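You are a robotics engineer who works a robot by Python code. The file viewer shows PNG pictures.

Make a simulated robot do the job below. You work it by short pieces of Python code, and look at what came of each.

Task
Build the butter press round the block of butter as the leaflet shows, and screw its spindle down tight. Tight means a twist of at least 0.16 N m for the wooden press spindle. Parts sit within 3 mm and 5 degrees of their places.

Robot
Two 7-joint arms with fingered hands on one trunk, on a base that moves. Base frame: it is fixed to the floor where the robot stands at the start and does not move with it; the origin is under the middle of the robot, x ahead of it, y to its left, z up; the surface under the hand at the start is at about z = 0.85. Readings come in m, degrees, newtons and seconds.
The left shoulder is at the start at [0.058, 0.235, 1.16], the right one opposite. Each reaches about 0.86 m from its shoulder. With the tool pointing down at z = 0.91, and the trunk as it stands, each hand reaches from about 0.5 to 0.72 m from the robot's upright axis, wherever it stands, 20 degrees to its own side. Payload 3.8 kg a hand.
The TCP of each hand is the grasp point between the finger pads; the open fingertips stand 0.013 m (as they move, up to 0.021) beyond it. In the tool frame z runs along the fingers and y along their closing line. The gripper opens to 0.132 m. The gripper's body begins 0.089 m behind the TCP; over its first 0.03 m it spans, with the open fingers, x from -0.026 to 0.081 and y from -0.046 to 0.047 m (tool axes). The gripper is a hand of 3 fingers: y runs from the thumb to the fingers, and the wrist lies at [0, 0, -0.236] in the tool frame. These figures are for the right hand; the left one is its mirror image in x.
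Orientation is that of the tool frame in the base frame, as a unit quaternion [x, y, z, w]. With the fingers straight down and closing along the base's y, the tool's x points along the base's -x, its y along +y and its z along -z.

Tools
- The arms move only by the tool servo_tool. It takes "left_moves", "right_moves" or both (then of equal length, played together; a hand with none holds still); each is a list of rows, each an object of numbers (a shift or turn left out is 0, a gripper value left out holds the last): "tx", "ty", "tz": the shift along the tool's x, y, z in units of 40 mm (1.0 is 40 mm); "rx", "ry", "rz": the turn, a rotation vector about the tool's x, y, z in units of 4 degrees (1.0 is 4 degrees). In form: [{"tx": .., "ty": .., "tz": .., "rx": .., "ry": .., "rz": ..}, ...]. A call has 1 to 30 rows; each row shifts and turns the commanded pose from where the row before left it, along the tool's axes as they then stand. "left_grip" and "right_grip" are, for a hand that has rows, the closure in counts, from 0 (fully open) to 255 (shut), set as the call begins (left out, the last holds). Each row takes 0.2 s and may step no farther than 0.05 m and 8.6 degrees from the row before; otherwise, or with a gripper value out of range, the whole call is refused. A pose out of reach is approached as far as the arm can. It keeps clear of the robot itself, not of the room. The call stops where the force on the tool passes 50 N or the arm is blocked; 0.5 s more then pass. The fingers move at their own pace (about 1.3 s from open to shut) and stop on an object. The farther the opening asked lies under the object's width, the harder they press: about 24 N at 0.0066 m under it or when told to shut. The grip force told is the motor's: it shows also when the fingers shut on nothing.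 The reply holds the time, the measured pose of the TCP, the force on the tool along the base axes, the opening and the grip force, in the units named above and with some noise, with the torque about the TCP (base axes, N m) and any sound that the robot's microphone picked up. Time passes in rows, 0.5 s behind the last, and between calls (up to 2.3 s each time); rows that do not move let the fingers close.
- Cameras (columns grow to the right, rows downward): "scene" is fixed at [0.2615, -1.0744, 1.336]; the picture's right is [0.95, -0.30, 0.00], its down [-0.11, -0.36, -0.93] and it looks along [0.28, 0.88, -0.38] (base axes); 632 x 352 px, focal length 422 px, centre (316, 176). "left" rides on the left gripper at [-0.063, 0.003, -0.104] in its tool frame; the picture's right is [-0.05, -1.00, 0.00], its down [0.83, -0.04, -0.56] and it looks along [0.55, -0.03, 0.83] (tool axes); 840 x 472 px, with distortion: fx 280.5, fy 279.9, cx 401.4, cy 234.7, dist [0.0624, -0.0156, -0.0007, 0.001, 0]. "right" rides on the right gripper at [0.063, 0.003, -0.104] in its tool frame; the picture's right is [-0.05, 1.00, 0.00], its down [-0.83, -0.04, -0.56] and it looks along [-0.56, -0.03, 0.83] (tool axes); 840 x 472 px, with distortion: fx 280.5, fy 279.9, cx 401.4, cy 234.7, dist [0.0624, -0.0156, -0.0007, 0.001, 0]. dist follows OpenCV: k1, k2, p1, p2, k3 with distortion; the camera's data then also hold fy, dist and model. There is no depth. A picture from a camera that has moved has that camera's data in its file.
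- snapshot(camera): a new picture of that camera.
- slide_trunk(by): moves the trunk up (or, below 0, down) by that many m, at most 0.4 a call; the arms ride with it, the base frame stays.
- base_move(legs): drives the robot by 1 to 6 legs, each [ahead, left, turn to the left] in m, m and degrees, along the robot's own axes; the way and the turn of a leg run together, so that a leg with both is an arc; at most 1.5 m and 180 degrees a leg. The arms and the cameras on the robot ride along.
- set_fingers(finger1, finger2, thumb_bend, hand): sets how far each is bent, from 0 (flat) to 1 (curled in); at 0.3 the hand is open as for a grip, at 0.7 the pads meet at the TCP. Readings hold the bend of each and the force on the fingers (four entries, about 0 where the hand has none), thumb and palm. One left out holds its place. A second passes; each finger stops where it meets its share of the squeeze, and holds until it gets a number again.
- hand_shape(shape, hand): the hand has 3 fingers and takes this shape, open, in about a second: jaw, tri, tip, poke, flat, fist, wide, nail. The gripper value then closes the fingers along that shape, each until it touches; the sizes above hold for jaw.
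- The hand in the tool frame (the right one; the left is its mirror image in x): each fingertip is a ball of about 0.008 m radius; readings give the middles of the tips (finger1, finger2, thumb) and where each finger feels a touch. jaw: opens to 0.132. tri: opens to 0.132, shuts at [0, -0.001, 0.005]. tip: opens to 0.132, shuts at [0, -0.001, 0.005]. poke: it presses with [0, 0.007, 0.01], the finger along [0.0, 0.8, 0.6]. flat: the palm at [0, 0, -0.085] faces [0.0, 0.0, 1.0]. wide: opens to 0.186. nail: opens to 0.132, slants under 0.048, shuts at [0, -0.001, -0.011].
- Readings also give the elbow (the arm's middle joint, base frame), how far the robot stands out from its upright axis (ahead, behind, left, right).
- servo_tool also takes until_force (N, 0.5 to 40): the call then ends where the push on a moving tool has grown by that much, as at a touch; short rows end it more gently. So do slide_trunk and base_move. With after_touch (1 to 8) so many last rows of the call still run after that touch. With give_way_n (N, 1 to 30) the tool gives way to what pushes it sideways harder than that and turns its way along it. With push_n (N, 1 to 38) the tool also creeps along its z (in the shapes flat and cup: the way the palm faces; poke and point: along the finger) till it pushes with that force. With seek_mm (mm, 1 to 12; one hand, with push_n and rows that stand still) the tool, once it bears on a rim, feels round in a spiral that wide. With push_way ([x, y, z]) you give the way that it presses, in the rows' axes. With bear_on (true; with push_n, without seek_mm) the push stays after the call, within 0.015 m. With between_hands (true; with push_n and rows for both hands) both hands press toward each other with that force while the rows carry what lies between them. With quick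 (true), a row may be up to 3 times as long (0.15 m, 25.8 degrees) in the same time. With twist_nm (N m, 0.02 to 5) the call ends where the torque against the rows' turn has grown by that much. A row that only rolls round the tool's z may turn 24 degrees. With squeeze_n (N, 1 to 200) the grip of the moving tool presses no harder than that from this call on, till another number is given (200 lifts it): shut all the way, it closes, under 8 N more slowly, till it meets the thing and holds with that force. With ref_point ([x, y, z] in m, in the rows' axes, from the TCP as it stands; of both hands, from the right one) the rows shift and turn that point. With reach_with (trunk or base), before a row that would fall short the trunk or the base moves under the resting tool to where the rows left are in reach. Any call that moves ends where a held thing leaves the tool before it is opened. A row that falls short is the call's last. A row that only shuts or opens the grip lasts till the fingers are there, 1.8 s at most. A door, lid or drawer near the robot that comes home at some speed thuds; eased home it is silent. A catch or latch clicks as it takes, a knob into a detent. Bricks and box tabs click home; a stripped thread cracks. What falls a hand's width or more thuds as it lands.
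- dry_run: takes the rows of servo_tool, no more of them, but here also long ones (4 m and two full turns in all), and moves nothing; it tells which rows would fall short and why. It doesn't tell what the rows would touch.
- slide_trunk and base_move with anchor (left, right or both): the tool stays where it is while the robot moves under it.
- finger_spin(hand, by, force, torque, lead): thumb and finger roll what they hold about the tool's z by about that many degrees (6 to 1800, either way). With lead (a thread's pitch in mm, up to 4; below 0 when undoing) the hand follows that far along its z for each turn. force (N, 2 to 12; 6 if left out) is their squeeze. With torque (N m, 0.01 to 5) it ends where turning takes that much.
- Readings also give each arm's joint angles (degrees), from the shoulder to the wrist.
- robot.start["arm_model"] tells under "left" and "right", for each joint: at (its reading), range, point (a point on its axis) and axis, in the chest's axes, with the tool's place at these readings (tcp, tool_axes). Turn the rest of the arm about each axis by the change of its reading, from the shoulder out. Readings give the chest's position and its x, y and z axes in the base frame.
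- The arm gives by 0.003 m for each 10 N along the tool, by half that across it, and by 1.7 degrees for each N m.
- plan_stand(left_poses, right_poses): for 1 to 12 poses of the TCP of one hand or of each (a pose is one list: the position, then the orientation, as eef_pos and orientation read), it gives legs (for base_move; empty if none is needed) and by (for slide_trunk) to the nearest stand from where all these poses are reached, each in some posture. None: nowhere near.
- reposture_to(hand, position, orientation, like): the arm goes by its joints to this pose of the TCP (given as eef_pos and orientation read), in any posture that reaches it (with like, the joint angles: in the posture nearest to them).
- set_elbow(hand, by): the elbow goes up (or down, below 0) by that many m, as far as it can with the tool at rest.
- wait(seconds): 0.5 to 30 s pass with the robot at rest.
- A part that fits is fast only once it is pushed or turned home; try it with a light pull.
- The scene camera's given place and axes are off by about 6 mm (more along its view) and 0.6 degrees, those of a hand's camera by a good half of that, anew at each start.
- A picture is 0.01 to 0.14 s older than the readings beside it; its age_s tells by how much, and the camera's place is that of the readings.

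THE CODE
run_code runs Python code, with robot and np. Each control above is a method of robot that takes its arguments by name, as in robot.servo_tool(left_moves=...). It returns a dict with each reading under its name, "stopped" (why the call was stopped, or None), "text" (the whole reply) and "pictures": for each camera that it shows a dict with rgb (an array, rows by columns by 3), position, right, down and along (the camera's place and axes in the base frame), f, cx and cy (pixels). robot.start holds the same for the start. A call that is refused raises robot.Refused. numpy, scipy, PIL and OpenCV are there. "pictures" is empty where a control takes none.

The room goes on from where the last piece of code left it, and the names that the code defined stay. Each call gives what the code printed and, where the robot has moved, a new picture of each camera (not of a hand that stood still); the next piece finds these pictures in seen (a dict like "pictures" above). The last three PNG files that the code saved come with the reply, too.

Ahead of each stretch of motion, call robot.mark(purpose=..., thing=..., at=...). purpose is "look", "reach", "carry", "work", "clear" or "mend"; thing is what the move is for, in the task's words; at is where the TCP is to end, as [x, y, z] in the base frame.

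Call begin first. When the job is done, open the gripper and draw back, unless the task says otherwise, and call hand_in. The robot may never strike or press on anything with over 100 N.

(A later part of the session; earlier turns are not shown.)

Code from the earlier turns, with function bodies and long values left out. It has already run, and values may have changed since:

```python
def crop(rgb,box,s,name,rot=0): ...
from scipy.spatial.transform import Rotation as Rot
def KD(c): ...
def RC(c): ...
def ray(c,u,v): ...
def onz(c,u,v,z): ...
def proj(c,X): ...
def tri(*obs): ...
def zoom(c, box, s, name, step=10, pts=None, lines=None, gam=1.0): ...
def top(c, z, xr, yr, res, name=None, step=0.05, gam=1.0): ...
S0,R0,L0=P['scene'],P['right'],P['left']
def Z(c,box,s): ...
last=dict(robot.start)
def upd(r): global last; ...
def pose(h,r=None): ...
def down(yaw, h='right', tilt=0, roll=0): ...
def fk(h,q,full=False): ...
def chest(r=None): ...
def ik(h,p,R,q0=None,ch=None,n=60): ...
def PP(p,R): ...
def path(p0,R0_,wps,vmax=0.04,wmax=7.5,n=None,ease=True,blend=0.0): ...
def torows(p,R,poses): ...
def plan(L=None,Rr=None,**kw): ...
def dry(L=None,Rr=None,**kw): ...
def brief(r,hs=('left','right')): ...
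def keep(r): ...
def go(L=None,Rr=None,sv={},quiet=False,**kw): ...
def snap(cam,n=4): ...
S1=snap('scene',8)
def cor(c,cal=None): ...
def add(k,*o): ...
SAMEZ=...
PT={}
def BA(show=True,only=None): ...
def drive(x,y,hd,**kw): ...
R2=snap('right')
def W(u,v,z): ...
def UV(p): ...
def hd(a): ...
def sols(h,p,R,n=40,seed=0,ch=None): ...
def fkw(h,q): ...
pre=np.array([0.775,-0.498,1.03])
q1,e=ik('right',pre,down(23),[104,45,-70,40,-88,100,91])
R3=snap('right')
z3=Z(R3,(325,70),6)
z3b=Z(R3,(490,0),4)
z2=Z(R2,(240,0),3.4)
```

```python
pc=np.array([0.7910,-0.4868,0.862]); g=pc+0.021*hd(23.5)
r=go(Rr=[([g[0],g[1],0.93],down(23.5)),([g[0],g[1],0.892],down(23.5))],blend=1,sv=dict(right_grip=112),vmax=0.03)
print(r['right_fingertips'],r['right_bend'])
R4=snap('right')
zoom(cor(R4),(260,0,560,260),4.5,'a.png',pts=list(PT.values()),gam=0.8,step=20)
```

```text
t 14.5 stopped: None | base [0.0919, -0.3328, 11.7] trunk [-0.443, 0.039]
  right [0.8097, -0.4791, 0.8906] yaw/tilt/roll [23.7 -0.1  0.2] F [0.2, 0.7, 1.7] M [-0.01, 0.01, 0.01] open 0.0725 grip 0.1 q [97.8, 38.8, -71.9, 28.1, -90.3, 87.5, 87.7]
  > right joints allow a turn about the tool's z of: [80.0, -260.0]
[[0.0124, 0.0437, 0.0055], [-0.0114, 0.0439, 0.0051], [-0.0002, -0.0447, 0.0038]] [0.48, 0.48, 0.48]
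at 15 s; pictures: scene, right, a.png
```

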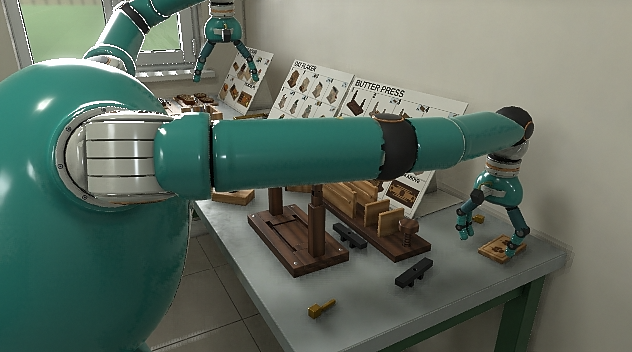

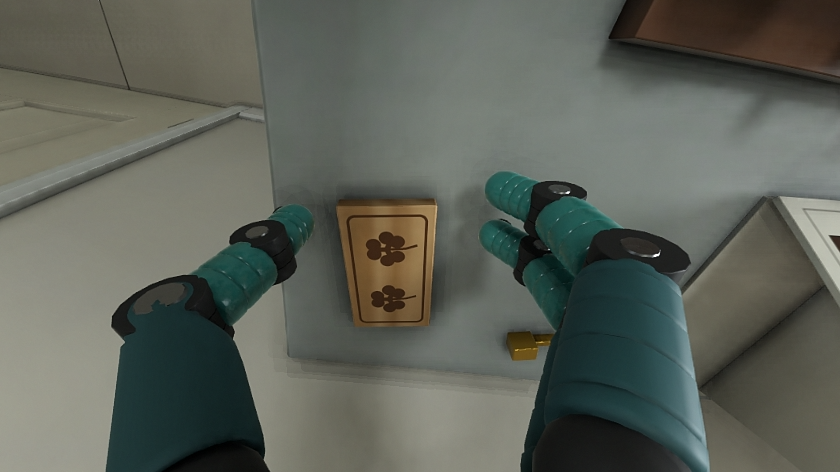

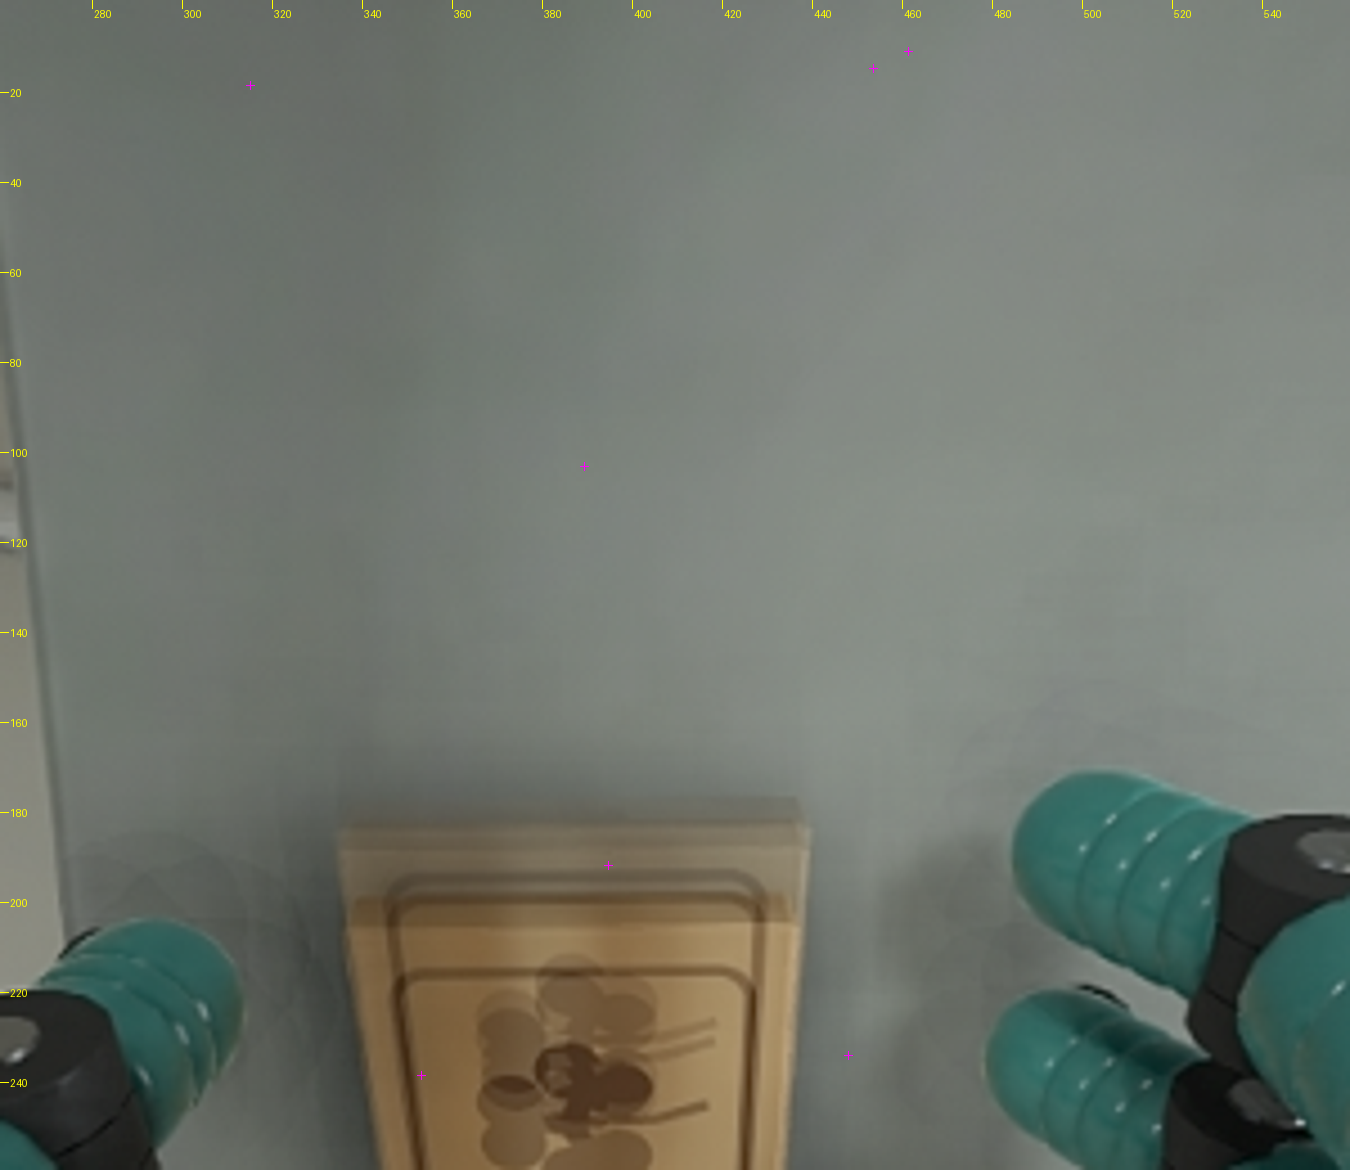

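```python
print({k:(v if np.size(v)<4 else '') for k,v in r['pictures']['right'].items()})
R4=snap('right');S4=snap('scene')
crop(r['pictures']['right']['rgb'],(260,120,580,380),3,'c.png')
zoom(cor(R4),(260,150,580,400),4.5,'a.png',gam=0.8,step=20)
zoom(cor(S4),(420,170,580,295),8,'b.png',pts=list(PT.values()),gam=0.8,step=20)
print(r['text'])
```

```text
Traceback (most recent call last):
  File "code22", line 2, in <module>
    print({k:(v if np.size(v)<4 else '') for k,v in r['pictures']['right'].items()})
                                                    ~~~~~~~~~~~~~^^^^^^^^^
KeyError: 'right'
at 15 s; pictures: none, as the robot has not moved
```

```python
R4=snap('right');S4=snap('scene')
zoom(cor(R4),(260,150,580,400),4.5,'a.png',gam=0.8,step=20)
zoom(cor(S4),(420,170,580,295),8,'b.png',pts=list(PT.values()),gam=0.8,step=20)
print(r['text'])
```

```text
time_s: 14.5
left_eef_pos: [0.3736, 0.0595, 1.1489]
left_orientation: [0.725, 0.685, 0.051, -0.046]
left_ft_force: [0.6, -0.1, 0.1]
left_moment: [0.05, -0.03, 0.0]
left_opening: 0.1319
left_grasp_force: 0.2
left_shape: jaw
left_bend: [0.3, 0.3, 0.3]
left_finger forces: [0.0, 0.0, 0.0, 0.0, 0.1, 0.0]
left_fingertips: [[-0.0117, 0.0738, 0.0046], [0.0119, 0.074, 0.0048], [0.0001, -0.0747, 0.0039]]
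left_joint angles: [119.9, 96.6, -66.7, 119.4, -63.2, 111.6, -141.1]
left_elbow: [0.1519, 0.205, 1.2795]
right_eef_pos: [0.8097, -0.4791, 0.8906]
right_orientation: [-0.205, 0.979, 0.002, -0.001]
right_ft_force: [0.2, 0.7, 1.7]
right_moment: [-0.01, 0.01, 0.01]
right_opening: 0.0725
right_grasp_force: 0.1
right_shape: jaw
right_bend: [0.48, 0.48, 0.48]
right_finger forces: [0.1, 0.0, 0.0, 0.1, 0.1, 0.0]
right_fingertips: [[0.0124, 0.0437, 0.0055], [-0.0114, 0.0439, 0.0051], [-0.0002, -0.0447, 0.0038]]
right_joint angles: [97.8, 38.8, -71.9, 28.1, -90.3, 87.5, 87.7]
right_elbow: [0.526, -0.5572, 1.1419]
right joints allow a turn about the tool's z of: [80.0, -260.0]
trunk travel left (down, up): [-0.443, 0.039]
robot x, y, heading: [0.0919, -0.3328, 11.7]
stands out: [0.713, 0.28, 0.587, 0.367]
chest position: [0.107, -0.33, 1.1465]
chest axes: [[0.9382, 0.192, -0.2879], [-0.2005, 0.9797, 0.0], [0.2821, 0.0577, 0.9577]]
at 15 s; pictures: a.png, b.png
```

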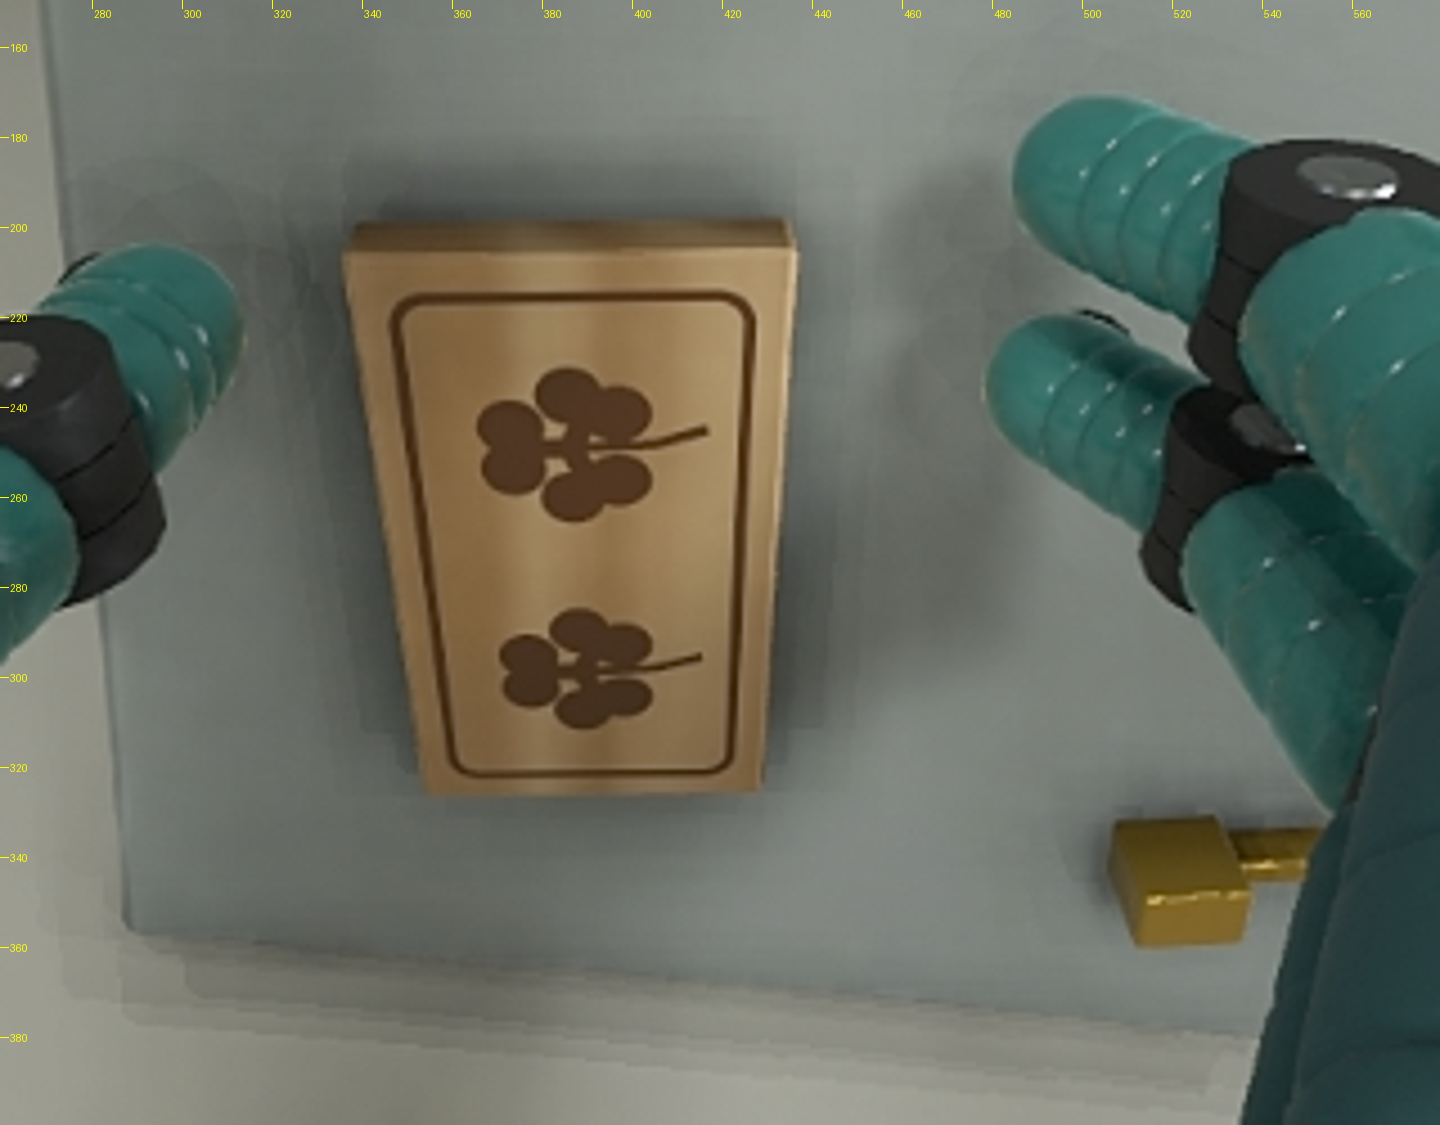

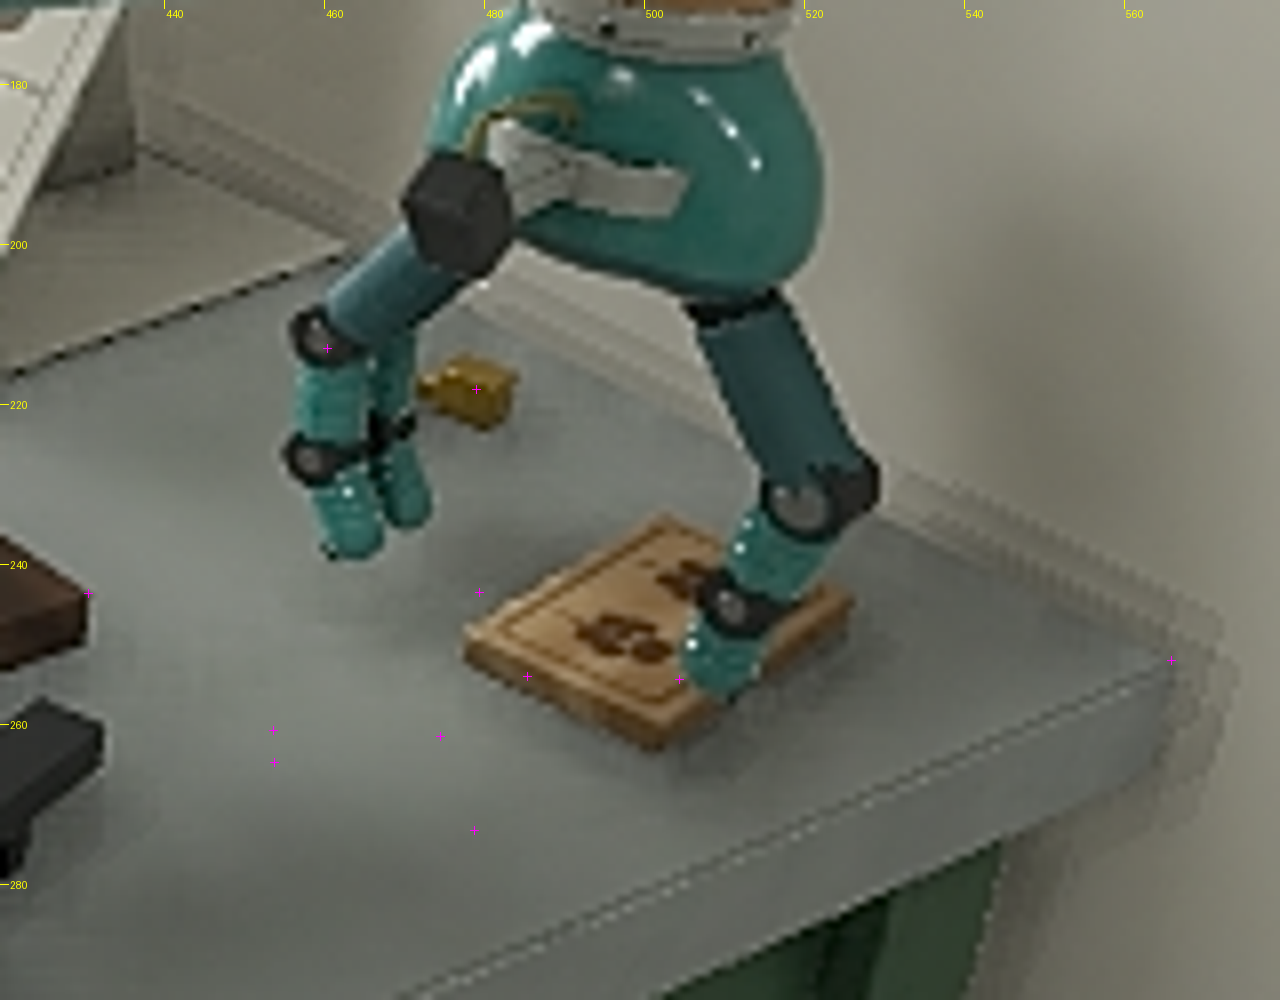

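```python
z4=Z(R4,(260,150),4.5); zs=Z(S4,(420,170),8)
Q={k:onz(cor(R4),*z4(x,y)[1:],0.862) for k,(x,y) in dict(nl=(798,248),nr=(342,254),fl=(762,793),fr=(428,797)).items()}
print(Q); print(onz(cor(S4),*zs(463,634)[1:],0.862),onz(cor(S4),*zs(666,513)[1:],0.862),onz(cor(S4),*zs(856,597)[1:],0.862))
pc=np.mean(list(Q.values()),0); d=Q['fl']+Q['fr']-Q['nl']-Q['nr']; ya=np.degrees(np.arctan2(d[1],d[0])); print(pc,ya,np.linalg.norm(d)/2,np.linalg.norm(Q['nl']-Q['nr']),np.linalg.norm(Q['fl']-Q['fr']))
print('tab',onz(cor(R4),*z4(126,929)[1:],0.8528),PT['tab_BR'])
g=pc+0.021*hd(ya)
dry(Rr=[([g[0],g[1],0.89],down(ya)),([g[0],g[1],0.868],down(ya))])
print(robot.plan_stand(right_poses=[PP([g[0],g[1],0.868],down(ya))])['text'])
print(robot.plan_stand(right_poses=[PP([g[0],g[1],0.868],down(ya)),PP([0.897,-0.348,0.868],down(113)),PP(W(0,0.02,1.06),down(101))])['text'])
```

```text
{'nl': array([ 0.8103, -0.4578,  0.862 ]), 'nr': array([ 0.83  , -0.5078,  0.862 ]), 'fl': array([ 0.9016, -0.4222,  0.862 ]), 'fr': array([ 0.9212, -0.472 ,  0.862 ])}
[ 0.8082 -0.4597  0.862 ] [ 0.9009 -0.424   0.862 ] [ 0.919  -0.4747  0.862 ]
[ 0.8658 -0.465   0.862 ] 21.389471284959512 0.09796419591776326 0.05377815003185779 0.05345278497710339
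tab [ 0.9871 -0.5121  0.8528] [ 0.9876 -0.5127  0.8528]
rows {'right_moves': 4} right hand would fall short: row 1, 2, 3 (row 1: the arm is stretched; short by 0.01 m and 0.0 degrees; no clear posture reaches the last pose from here; it does with the base 0.1 m ahead and 0.0 to the left and the trunk moved by -0.15; with reach_with the robot looks for a place from which the rows are in reach)
right fingertips at the last pose, as now bent (base frame): [[0.858, -0.418, 0.864], [0.88, -0.41, 0.864], [0.903, -0.499, 0.865]]
right my ik [100.1  32.4 -89.6  17.  -75.2  73.4  85.2] 0.0495
legs: [[0.15, 0.075, 0.0], [0.0, 0.0, 15.0]]
by: 0.0
legs: [[0.075, 0.0, 0.0], [0.0, 0.0, 30.0]]
by: 0.0
at 15 s; pictures: scene
```

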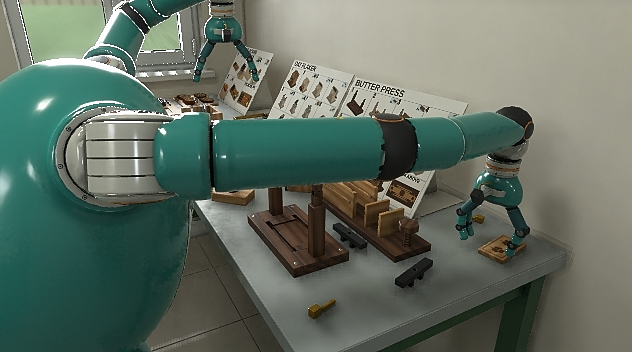

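```python
zoom(S1,(0,150,300,352),4.5,'a.png',gam=0.55,step=20)
zoom(R0,(200,0,520,200),4,'b.png',gam=0.7,step=20)
zoom(L0,(220,260,520,472),4,'c.png',gam=0.6,step=20)
for uv in[(372,82),(382,86),(380,100),(360,88)]: print(uv,onz(cor(R0),*uv,0.0))
print(onz(cor(R0),274,134,0.853),UV(onz(cor(R0),274,134,0.853)))
```

```text
(372, 82) [ 0.4098 -0.5789  0.    ]
(382, 86) [ 0.4249 -0.5418  0.    ]
(380, 100) [ 0.4727 -0.5541  0.    ]
(360, 88) [ 0.4277 -0.6277  0.    ]
[ 0.3842 -0.6326  0.853 ] [-0.1367 -0.3091  0.853 ]
at 15 s; pictures: a.png, b.png, c.png
```

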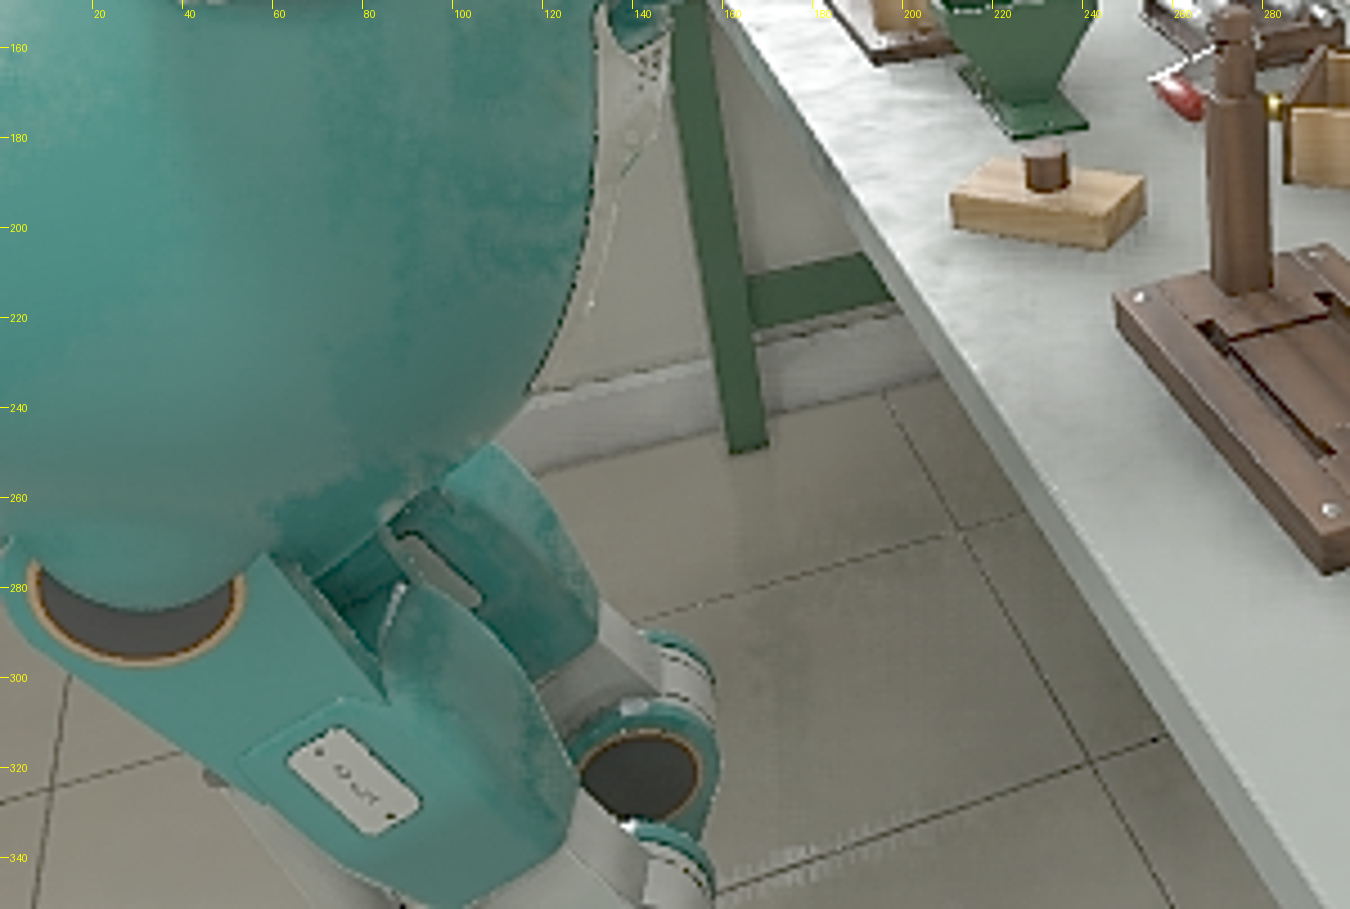

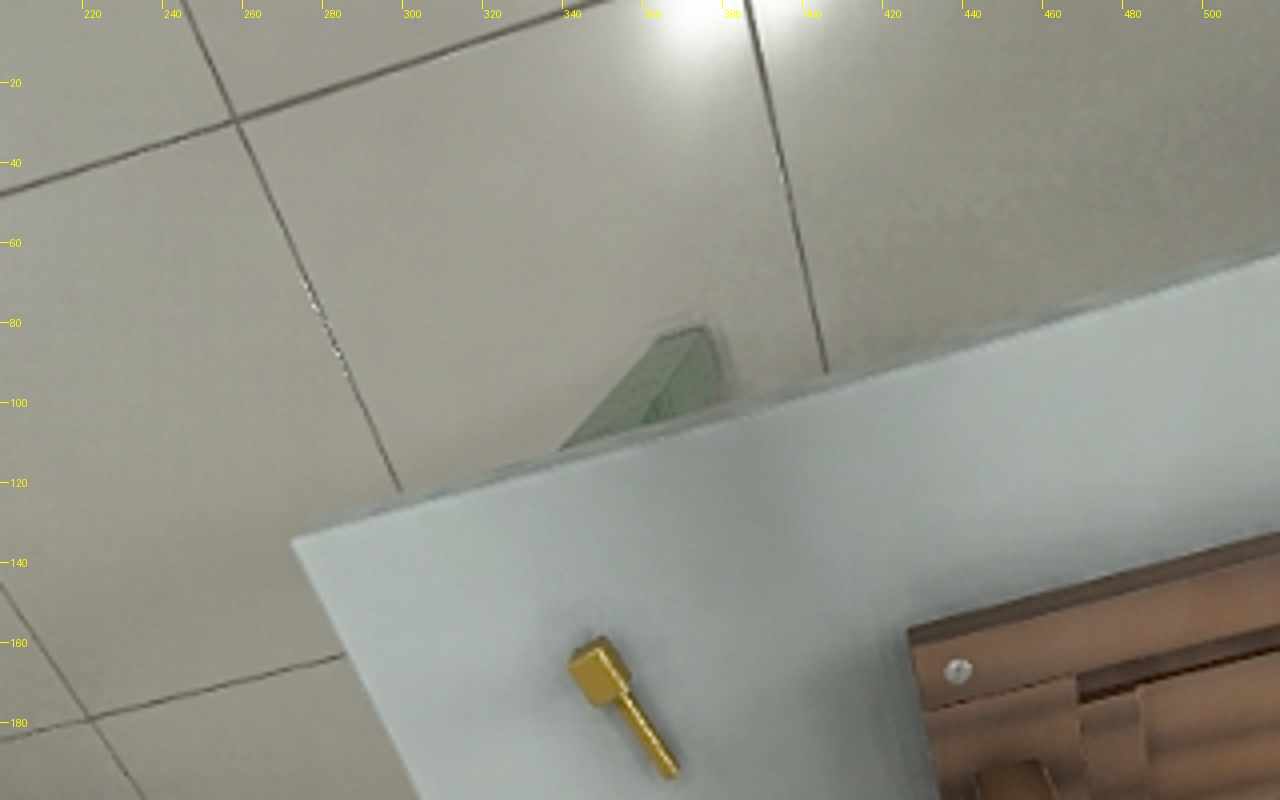

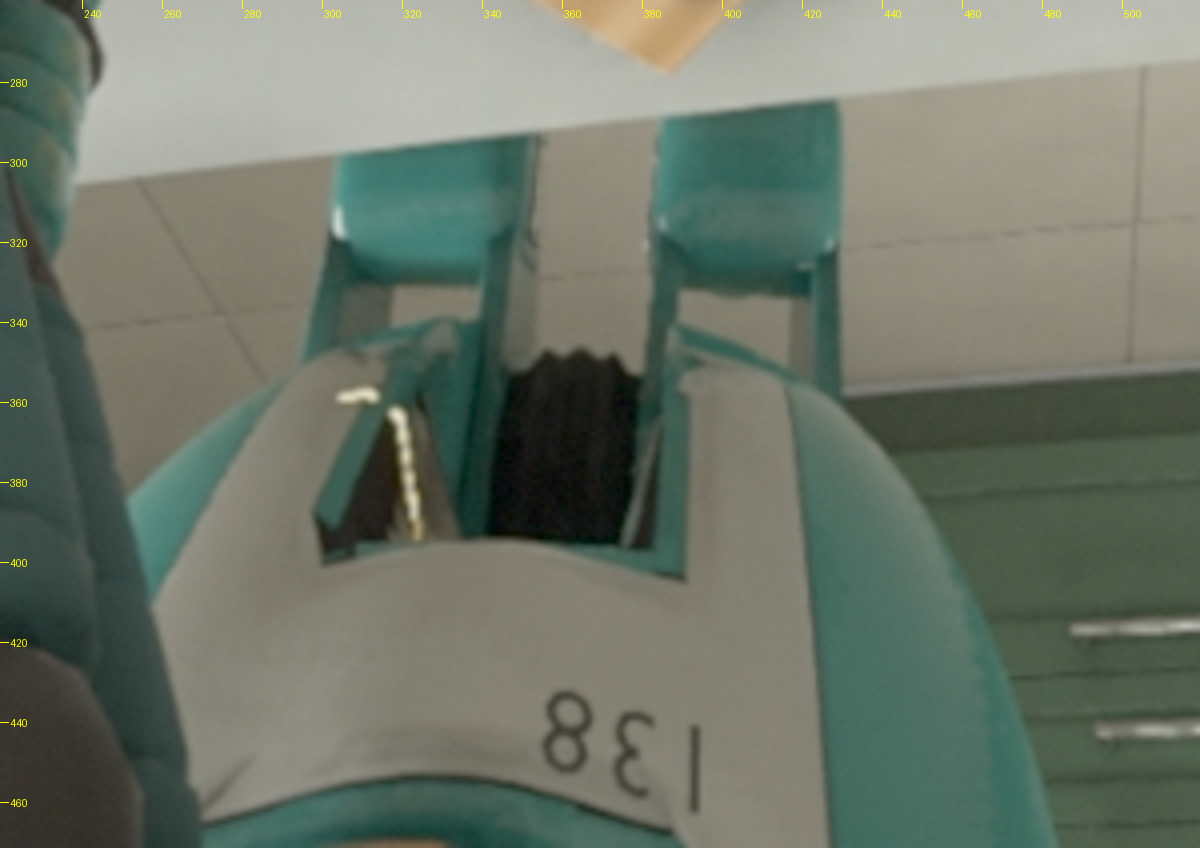

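```python
def ch_at(x,y,h,dz=0):
    x0,y0,h0=last['robot x, y, heading']; cp,cR=chest(); Rz=Rot.from_euler('z',h-h0,degrees=True).as_matrix()
    return Rz@(cp-[x0,y0,0])+[x,y,dz],Rz@cR
T={'plate':([g[0],g[1],0.868],down(ya)),'pin':([0.897,-0.348,0.868],down(115)),'above':(W(0,0.02,1.07),down(101)),'press':(W(0,0.02,0.89),down(101)),'front':(W(-0.033,0.02,0.93),down(101)),
'back281':(W(0.033,-0.02,0.93),down(281)),'l1':(W(0.156,0.09,0.92),down(101)),'e':(W(0.0,0.05,0.93),down(11)),'e191':(W(0.0,-0.05,0.93),down(191)),'pinin':(W(-0.04,-0.09,1.01),down(11))}
for u,v,h in[(-0.365,0.042,11.7),(-0.325,0.08,25),(-0.30,0.09,14),(-0.345,0.06,30)]:
    b_=W(u,v,0); ch=ch_at(b_[0],b_[1],h); print(u,v,h,b_)
    for k,(p,R) in T.items():
        q0=np.array(last['right_joint angles']); 
        if k in('back281','e191'): q0[6]=-60
        print('   ',k,*ik('right',p,R,q0,ch=ch))
```

```text
-0.365 0.042 11.7 [ 0.0915 -0.333   0.    ]
    plate [ 99.9  25.1 -77.6   2.  -85.4  76.1  77.5] 0.0487
    pin [101.6  19.3 -80.4   6.9 -83.9  71.4  -5.1] 0.0729
    above [117.4  46.4 -65.6 111.7 -69.3  96.8  94.4] 0.0001
    press [ 96.8  40.9 -74.2 117.5 -94.1  88.1  97.6] 0.0001
    front [101.2  41.8 -71.6 123.8 -88.4  90.  104.1] 0.0
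    back281 [ 98.9  49.1 -71.  116.1 -88.2  89.9 -91.1] 0.0
    l1 [105.1  24.4 -73.5  70.8 -90.2  89.8  68.9] 0.0
    e [ 147.3   30.8 -122.6  113.3  -53.4   43.3  172. ] 0.0002
    e191 [ 97.1  55.1 -70.  125.7 -87.8  89.4   2.3] 0.0
    pinin [ 144.6   68.1 -110.6  134.4  -63.4   65.2  172. ] 0.0002
-0.325 0.08 25 [ 0.1233 -0.2879  0.    ]
    plate [ 87.7  57.7 -68.8  33.9 -88.6  84.8  88.3] 0.0001
    pin [ 96.   38.2 -74.2  10.9 -87.4  83.3  -7.5] 0.008
    above [113.5  68.7 -59.7 133.7 -61.1  95.2 107.8] 0.0001
    press [ 88.8  61.7 -71.2 140.9 -95.3  87.2 112.6] 0.0002
    front [ 84.7  56.4 -56.5 144.  -88.1  98.7 120.7] 0.0116
    back281 [ 89.8  73.6 -65.4 139.5 -86.5  87.4 -79.6] 0.0
    l1 [ 96.8  52.  -71.2 103.4 -89.3  89.1  86.2] 0.0
    e [ 164.3   33.5 -146.2  136.1  -44.6   21.1  172. ] 0.0001
    e191 [ 65.1  68.7 -36.3 144.  -87.5 104.   13.1] 0.0162
    pinin [ 170.    94.6 -138.9  144.   -65.5   71.2  172. ] 0.0582
-0.3 0.09 14 [ 0.1459 -0.2732  0.    ]
    plate [ 96.5  36.2 -72.4  10.9 -89.5  84.6  77.2] 0.0029
    pin [ 99.7  28.2 -78.   13.  -85.9  80.5  -5.8] 0.0201
    above [115.8  57.6 -60.3 130.2 -62.9  95.1 104.7] 0.0001
    press [ 93.1  50.7 -73.6 137.  -95.5  88.3 109.1] 0.0002
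    front [ 98.5  50.1 -69.6 142.7 -87.7  89.8 116.7] 0.0
    back281 [ 94.7  61.5 -68.3 135.5 -87.3  89.  -82.2] 0.0
    l1 [100.7  39.5 -72.6  98.4 -89.8  89.6  83.1] 0.0
    e [ 162.3   29.5 -136.   132.6  -46.7   24.8  172. ] 0.0001
    e191 [ 91.7  67.5 -65.7 144.  -86.8  88.7  10. ] 0.0006
    pinin [ 167.8   79.  -134.2  144.   -61.5   59.7  170.5] 0.0494
-0.345 0.06 30 [ 0.1076 -0.3115  0.    ]
    plate [ 85.8  61.4 -68.1  33.6 -87.7  84.6  89. ] 0.0
    pin [ 94.6  42.1 -74.3  10.9 -86.4  83.   -6.7] 0.0091
    above [112.8  71.4 -60.6 132.4 -61.8  95.6 108.6] 0.0
    press [ 87.7  64.6 -70.4 139.4 -94.9  86.7 113.1] 0.0001
    front [ 89.4  62.2 -62.2 144.  -87.4  92.5 121. ] 0.0045
    back281 [ 88.5  76.5 -64.8 138.4 -86.2  86.9 -78.8] 0.0
    l1 [ 95.7  55.2 -70.7 101.8 -89.1  89.   86.3] 0.0
    e [ 163.3   35.8 -147.   134.5  -44.1   22.5  172. ] 0.0134
    e191 [ 66.2  73.8 -38.6 144.  -87.   99.7  14.3] 0.0117
    pinin [ 170.    96.4 -140.2  144.   -66.3   72.7  172. ] 0.0493
at 15 s; pictures: none, as the robot has not moved
```

```python
robot.mark(purpose='reach',thing='print plate',at=[float(g[0]),float(g[1]),0.866])
r=drive(0.1076,-0.3115,29,anchor='right')
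dry(Rr=[([g[0],g[1],0.886],down(ya)),([g[0],g[1],0.864],down(ya))])
```

```text
t 18.1 stopped: None | base [0.1063, -0.3111, 28.3] trunk [-0.442, 0.039]
  left [0.2605, 0.148, 1.1487] yaw/tilt/roll [103.9   7.9  -0.2] F [-0.2, 0.6, 0.9] M [-0.02, -0.02, 0.01] open 0.1319 grip 0.1 q [119.9, 96.6, -66.7, 119.4, -63.2, 111.6, -141.1]
  right [0.8092, -0.4803, 0.8916] yaw/tilt/roll [23.8 -0.   0. ] F [-0.2, 0.1, 0.2] M [0.0, 0.04, 0.0] open 0.0736 grip 0.1 q [80.0, 80.9, -67.7, 72.5, -84.0, 82.2, 105.1]
[0.573, 0.28, 0.587, 0.574] [0.1226, -0.305, 1.1483]
rows {'right_moves': 4} every row is in reach
right fingertips at the last pose, as now bent (base frame): [[0.858, -0.42, 0.859], [0.881, -0.412, 0.859], [0.903, -0.501, 0.859]]
right my ik [ 86.9  58.6 -69.9  30.7 -87.   83.9  87.9] 0.0
at 18 s; pictures: scene, left
```

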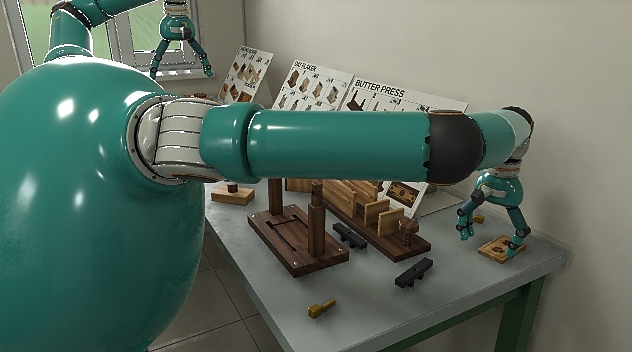

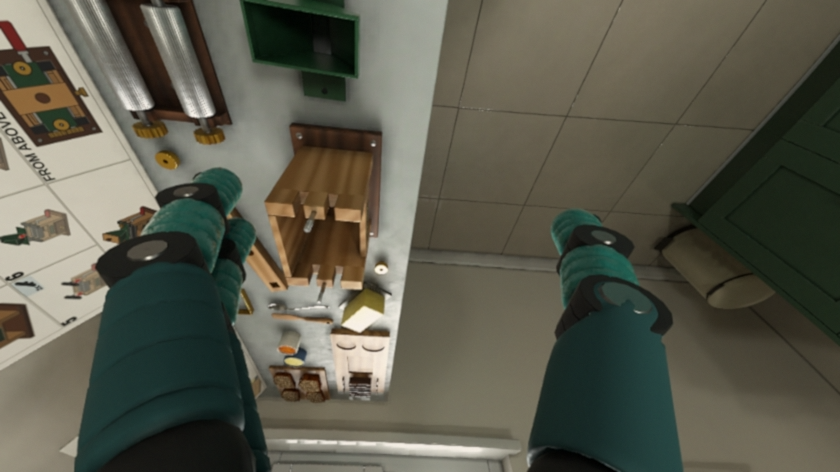

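```python
L3=snap('left')
r=go(Rr=[([g[0]-0.01,g[1]-0.004,0.884],down(ya)),([g[0],g[1],0.872],down(ya))],vmax=0.025,blend=1)
R5=snap('right')
zoom(cor(R5),(260,40,580,330),4,'a.png',gam=0.8,step=20,pts=list(Q.values()))
```

```text
t 19.7 stopped: None | base [0.1064, -0.3111, 28.3] trunk [-0.442, 0.039]
  right [0.8861, -0.4582, 0.8728] yaw/tilt/roll [21.4 -0.1  0.2] F [0.2, 0.4, 0.3] M [0.02, -0.01, 0.0] open 0.0736 grip 0.1 q [87.6, 58.9, -69.2, 30.3, -87.4, 85.1, 87.3]
  > right joints allow a turn about the tool's z of: [80.0, -260.0]
at 20 s; pictures: scene, right, a.png
```

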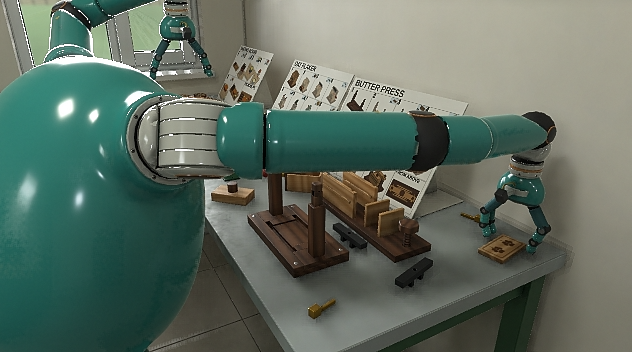

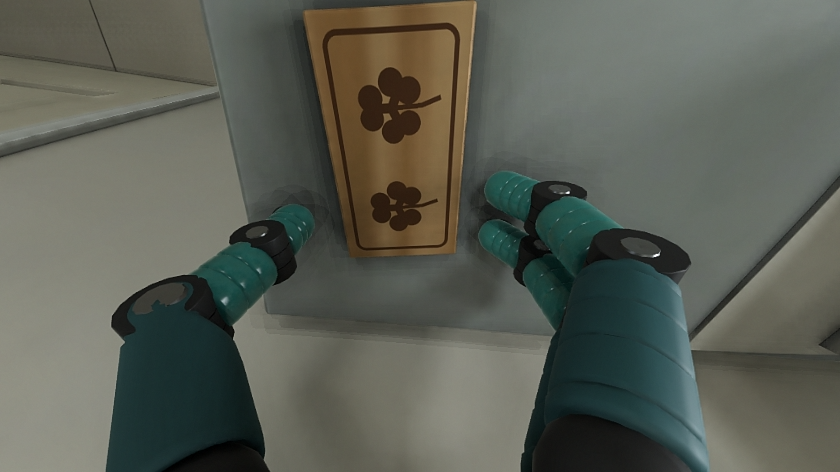

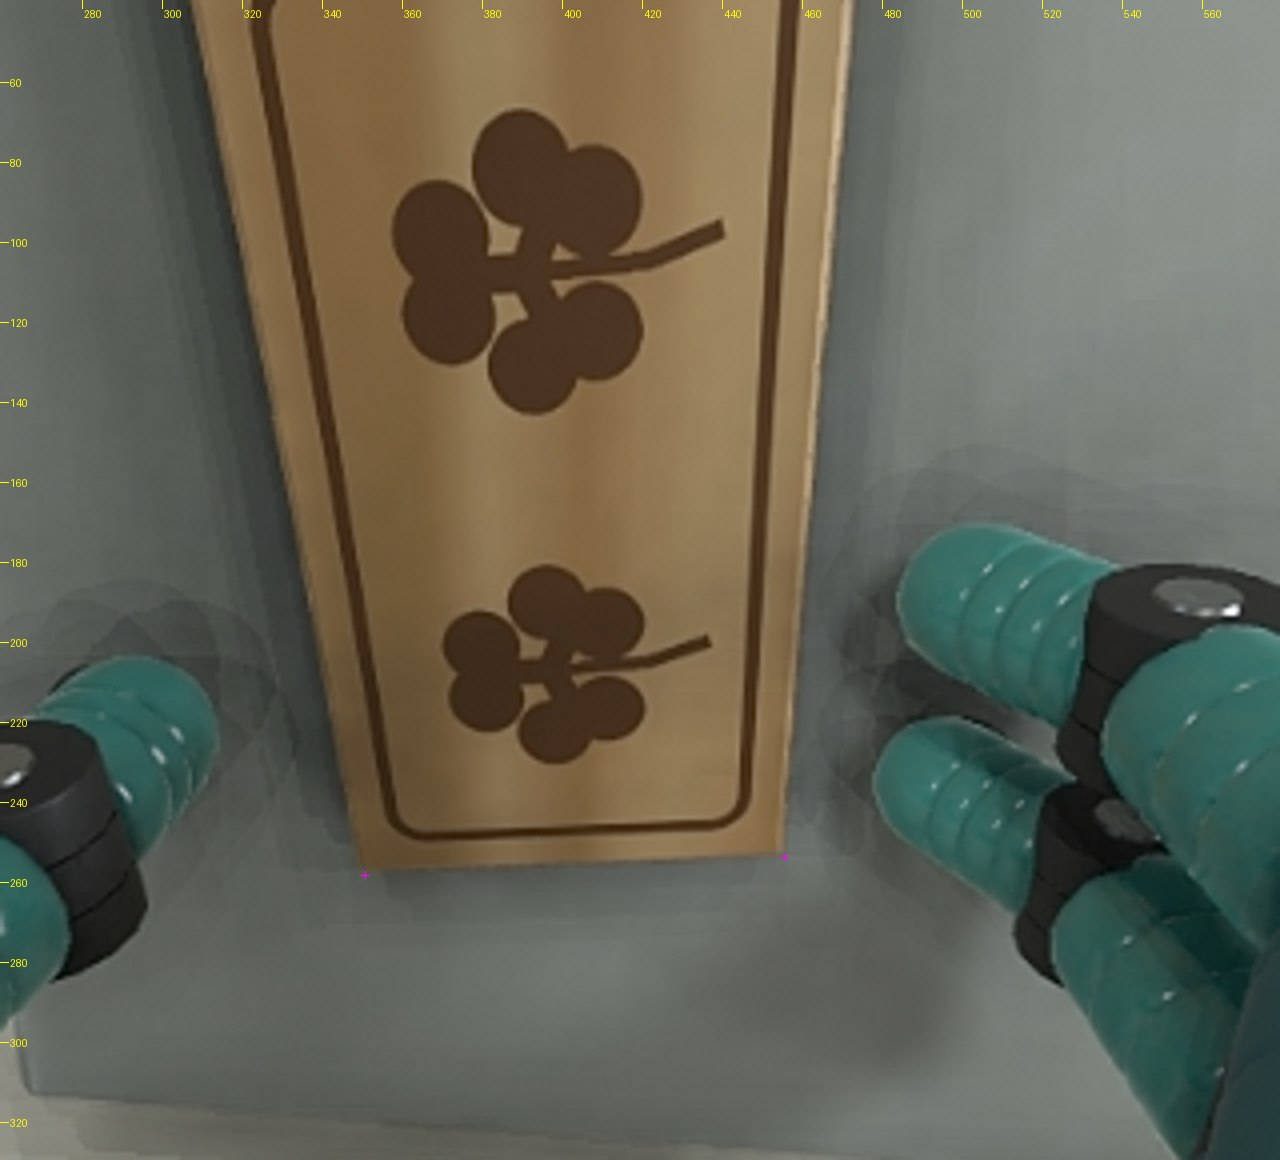

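```python
def rowsW(h,steps):
    # steps: list of world shifts (no turn)
    R=pose(h)[1]; return [dict(zip(('tx','ty','tz'),map(float,R.inv().apply(s)/0.04))) for s in steps]
def sv(h,steps,**kw):
    if 'grip' in kw: kw[h+'_grip']=kw.pop('grip')
    r=upd(robot.servo_tool(**{h+'_moves':rowsW(h,steps)},**kw)); brief(r,[h]); print('   UV',UV(pose(h)[0]),'tips',r[h+'_fingertips'],'ff',r[h+'_finger forces']); return r
r=sv('right',[[0,0.0003,-0.002]]*2+[[0,0,-0.001]]*8,until_force=2.5)
```

```text
t 22.1 stopped: stopped in row 9 (right hand): the force on the tool changed by as much as was asked; the commanded pose now lies on the row's line, as far along as the tool got | base [0.1064, -0.3111, 28.3] trunk [-0.443, 0.039]
  right [0.8857, -0.4569, 0.8631] yaw/tilt/roll [21.3 -0.2  0.4] F [-0.4, 0.5, 0.5] M [0.03, 0.0, 0.01] open 0.0739 grip 0.1 q [87.0, 58.3, -69.1, 29.8, -87.3, 84.4, 87.2]
  > right joints allow a turn about the tool's z of: [80.0, -260.0]
  > stopped in row 9 (right hand): the force on the tool changed by as much as was asked; the commanded pose now lies on the row's line, as far along as the tool got
   UV [ 0.3895 -0.2351  0.8631] tips [[0.0115, 0.0447, 0.005], [-0.0115, 0.0446, 0.005], [0.0, -0.046, 0.004]] ff [0.1, 0.4, 0.1, 0.1, 0.1, 0.0]
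at 22 s; pictures: scene, right
```

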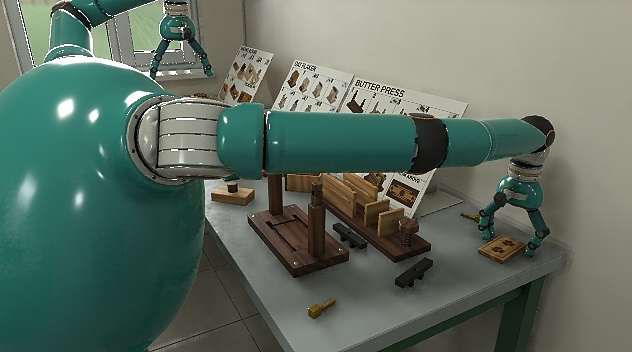

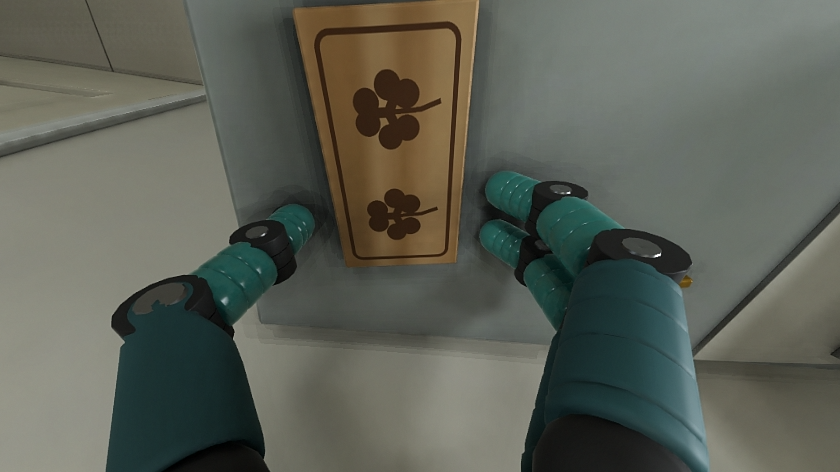

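```python
r=sv('right',[[0,0,0]],grip=255,squeeze_n=12)
R6=snap('right')
```

```text
t 23.8 stopped: None | base [0.1064, -0.3111, 28.3] trunk [-0.443, 0.039]
  right [0.8858, -0.4571, 0.8632] yaw/tilt/roll [21.3 -0.   0.4] F [1.2, 0.1, 1.7] M [0.0, 0.03, -0.02] open 0.05 grip 11.9 q [87.0, 58.3, -69.1, 29.8, -87.4, 84.4, 87.2]
  > right joints allow a turn about the tool's z of: [80.0, -260.0]
   UV [ 0.3895 -0.2353  0.8632] tips [[0.0121, 0.0336, 0.0051], [-0.0122, 0.0329, 0.0051], [-0.0004, -0.0317, 0.0043]] ff [5.8, 5.3, 0.1, 0.1, 10.7, 0.0]
at 24 s; pictures: scene, right
```

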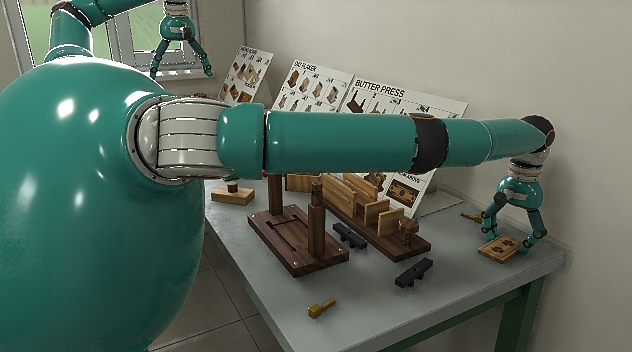

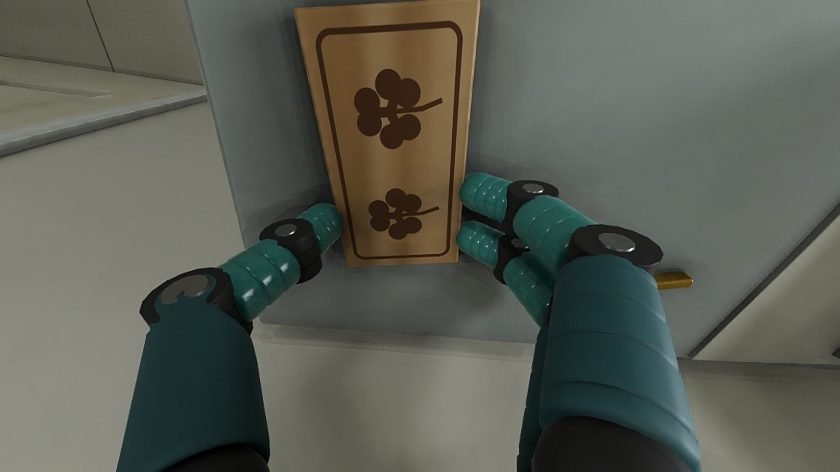

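```python
robot.mark(purpose='carry',thing='print plate',at=W(0,0.021,0.884).tolist())
p,R=pose('right')
r=go(Rr=[(p+[0,0,0.025],R),([0.85,-0.455,0.96],down(28)),([0.66,-0.40,1.08],down(65))],vmax=0.035,blend=1)
R7=snap('right')
```

```text
t 26.5 stopped: None | base [0.1064, -0.3111, 28.3] trunk [-0.443, 0.039]
  right [0.6576, -0.3994, 1.0778] yaw/tilt/roll [65.1 -0.2 -0.3] F [-0.3, 0.9, -0.4] M [0.03, 0.0, -0.01] open 0.0499 grip 12.1 q [97.5, 89.4, -57.4, 105.5, -72.7, 103.6, 96.2]
  > right joints allow a turn about the tool's z of: [70.0, -270.0]
at 27 s; pictures: scene, right
```

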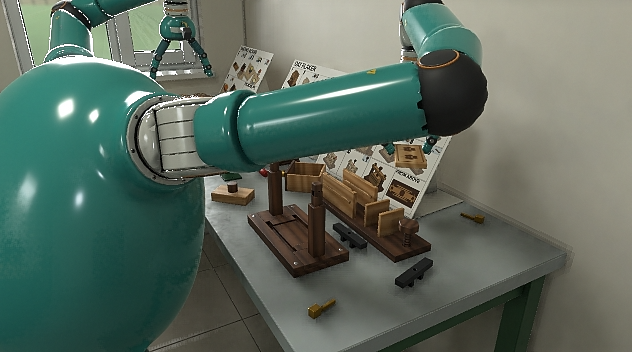

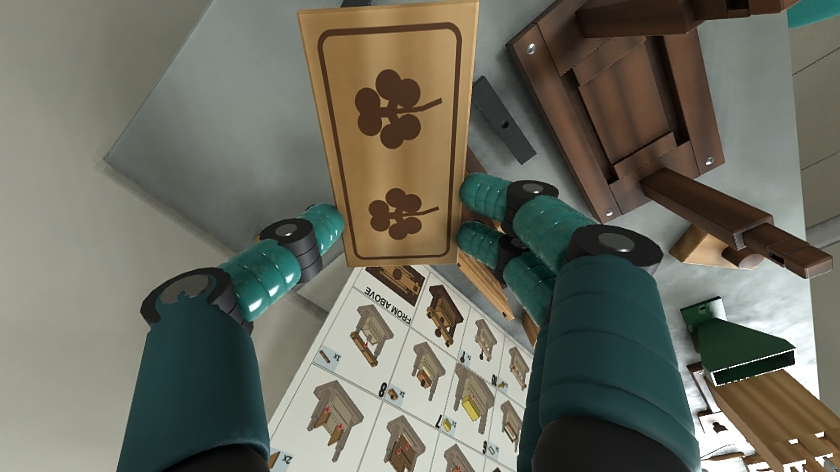

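```python
b_=W(-0.368,0.06,0); r=drive(b_[0],b_[1],11.3,anchor='right')
dry(Rr=[(W(0.07,0.01,1.07),down(95)),(W(0.0,0.021,1.0),down(101.3))],blend=1)
```

```text
t 29.6 stopped: None | base [0.0883, -0.3126, 12.0] trunk [-0.445, 0.037]
  left [0.3683, 0.0781, 1.1479] yaw/tilt/roll [87.1  7.8 -0.1] F [-0.5, -0.4, -0.3] M [0.0, 0.01, -0.05] open 0.1319 grip 0.0 q [119.3, 96.5, -67.2, 119.5, -63.6, 111.1, -141.3]
  right [0.6604, -0.3971, 1.0798] yaw/tilt/roll [65.  -0.2 -0.3] F [-0.2, -0.1, -0.8] M [-0.01, -0.01, -0.01] open 0.0499 grip 11.8 q [106.4, 58.2, -62.2, 81.8, -81.8, 106.2, 86.2]
[0.603, 0.28, 0.587, 0.464] [0.1039, -0.3135, 1.1485]
rows {'right_moves': 9} every row is in reach
right fingertips at the last pose, as now bent (base frame): [[0.422, -0.301, 0.994], [0.417, -0.277, 0.994], [0.484, -0.276, 0.995]]
right my ik [ 97.7  42.6 -55.8 118.3 -83.4 104.   97.5] 0.0
at 30 s; pictures: scene, left
```

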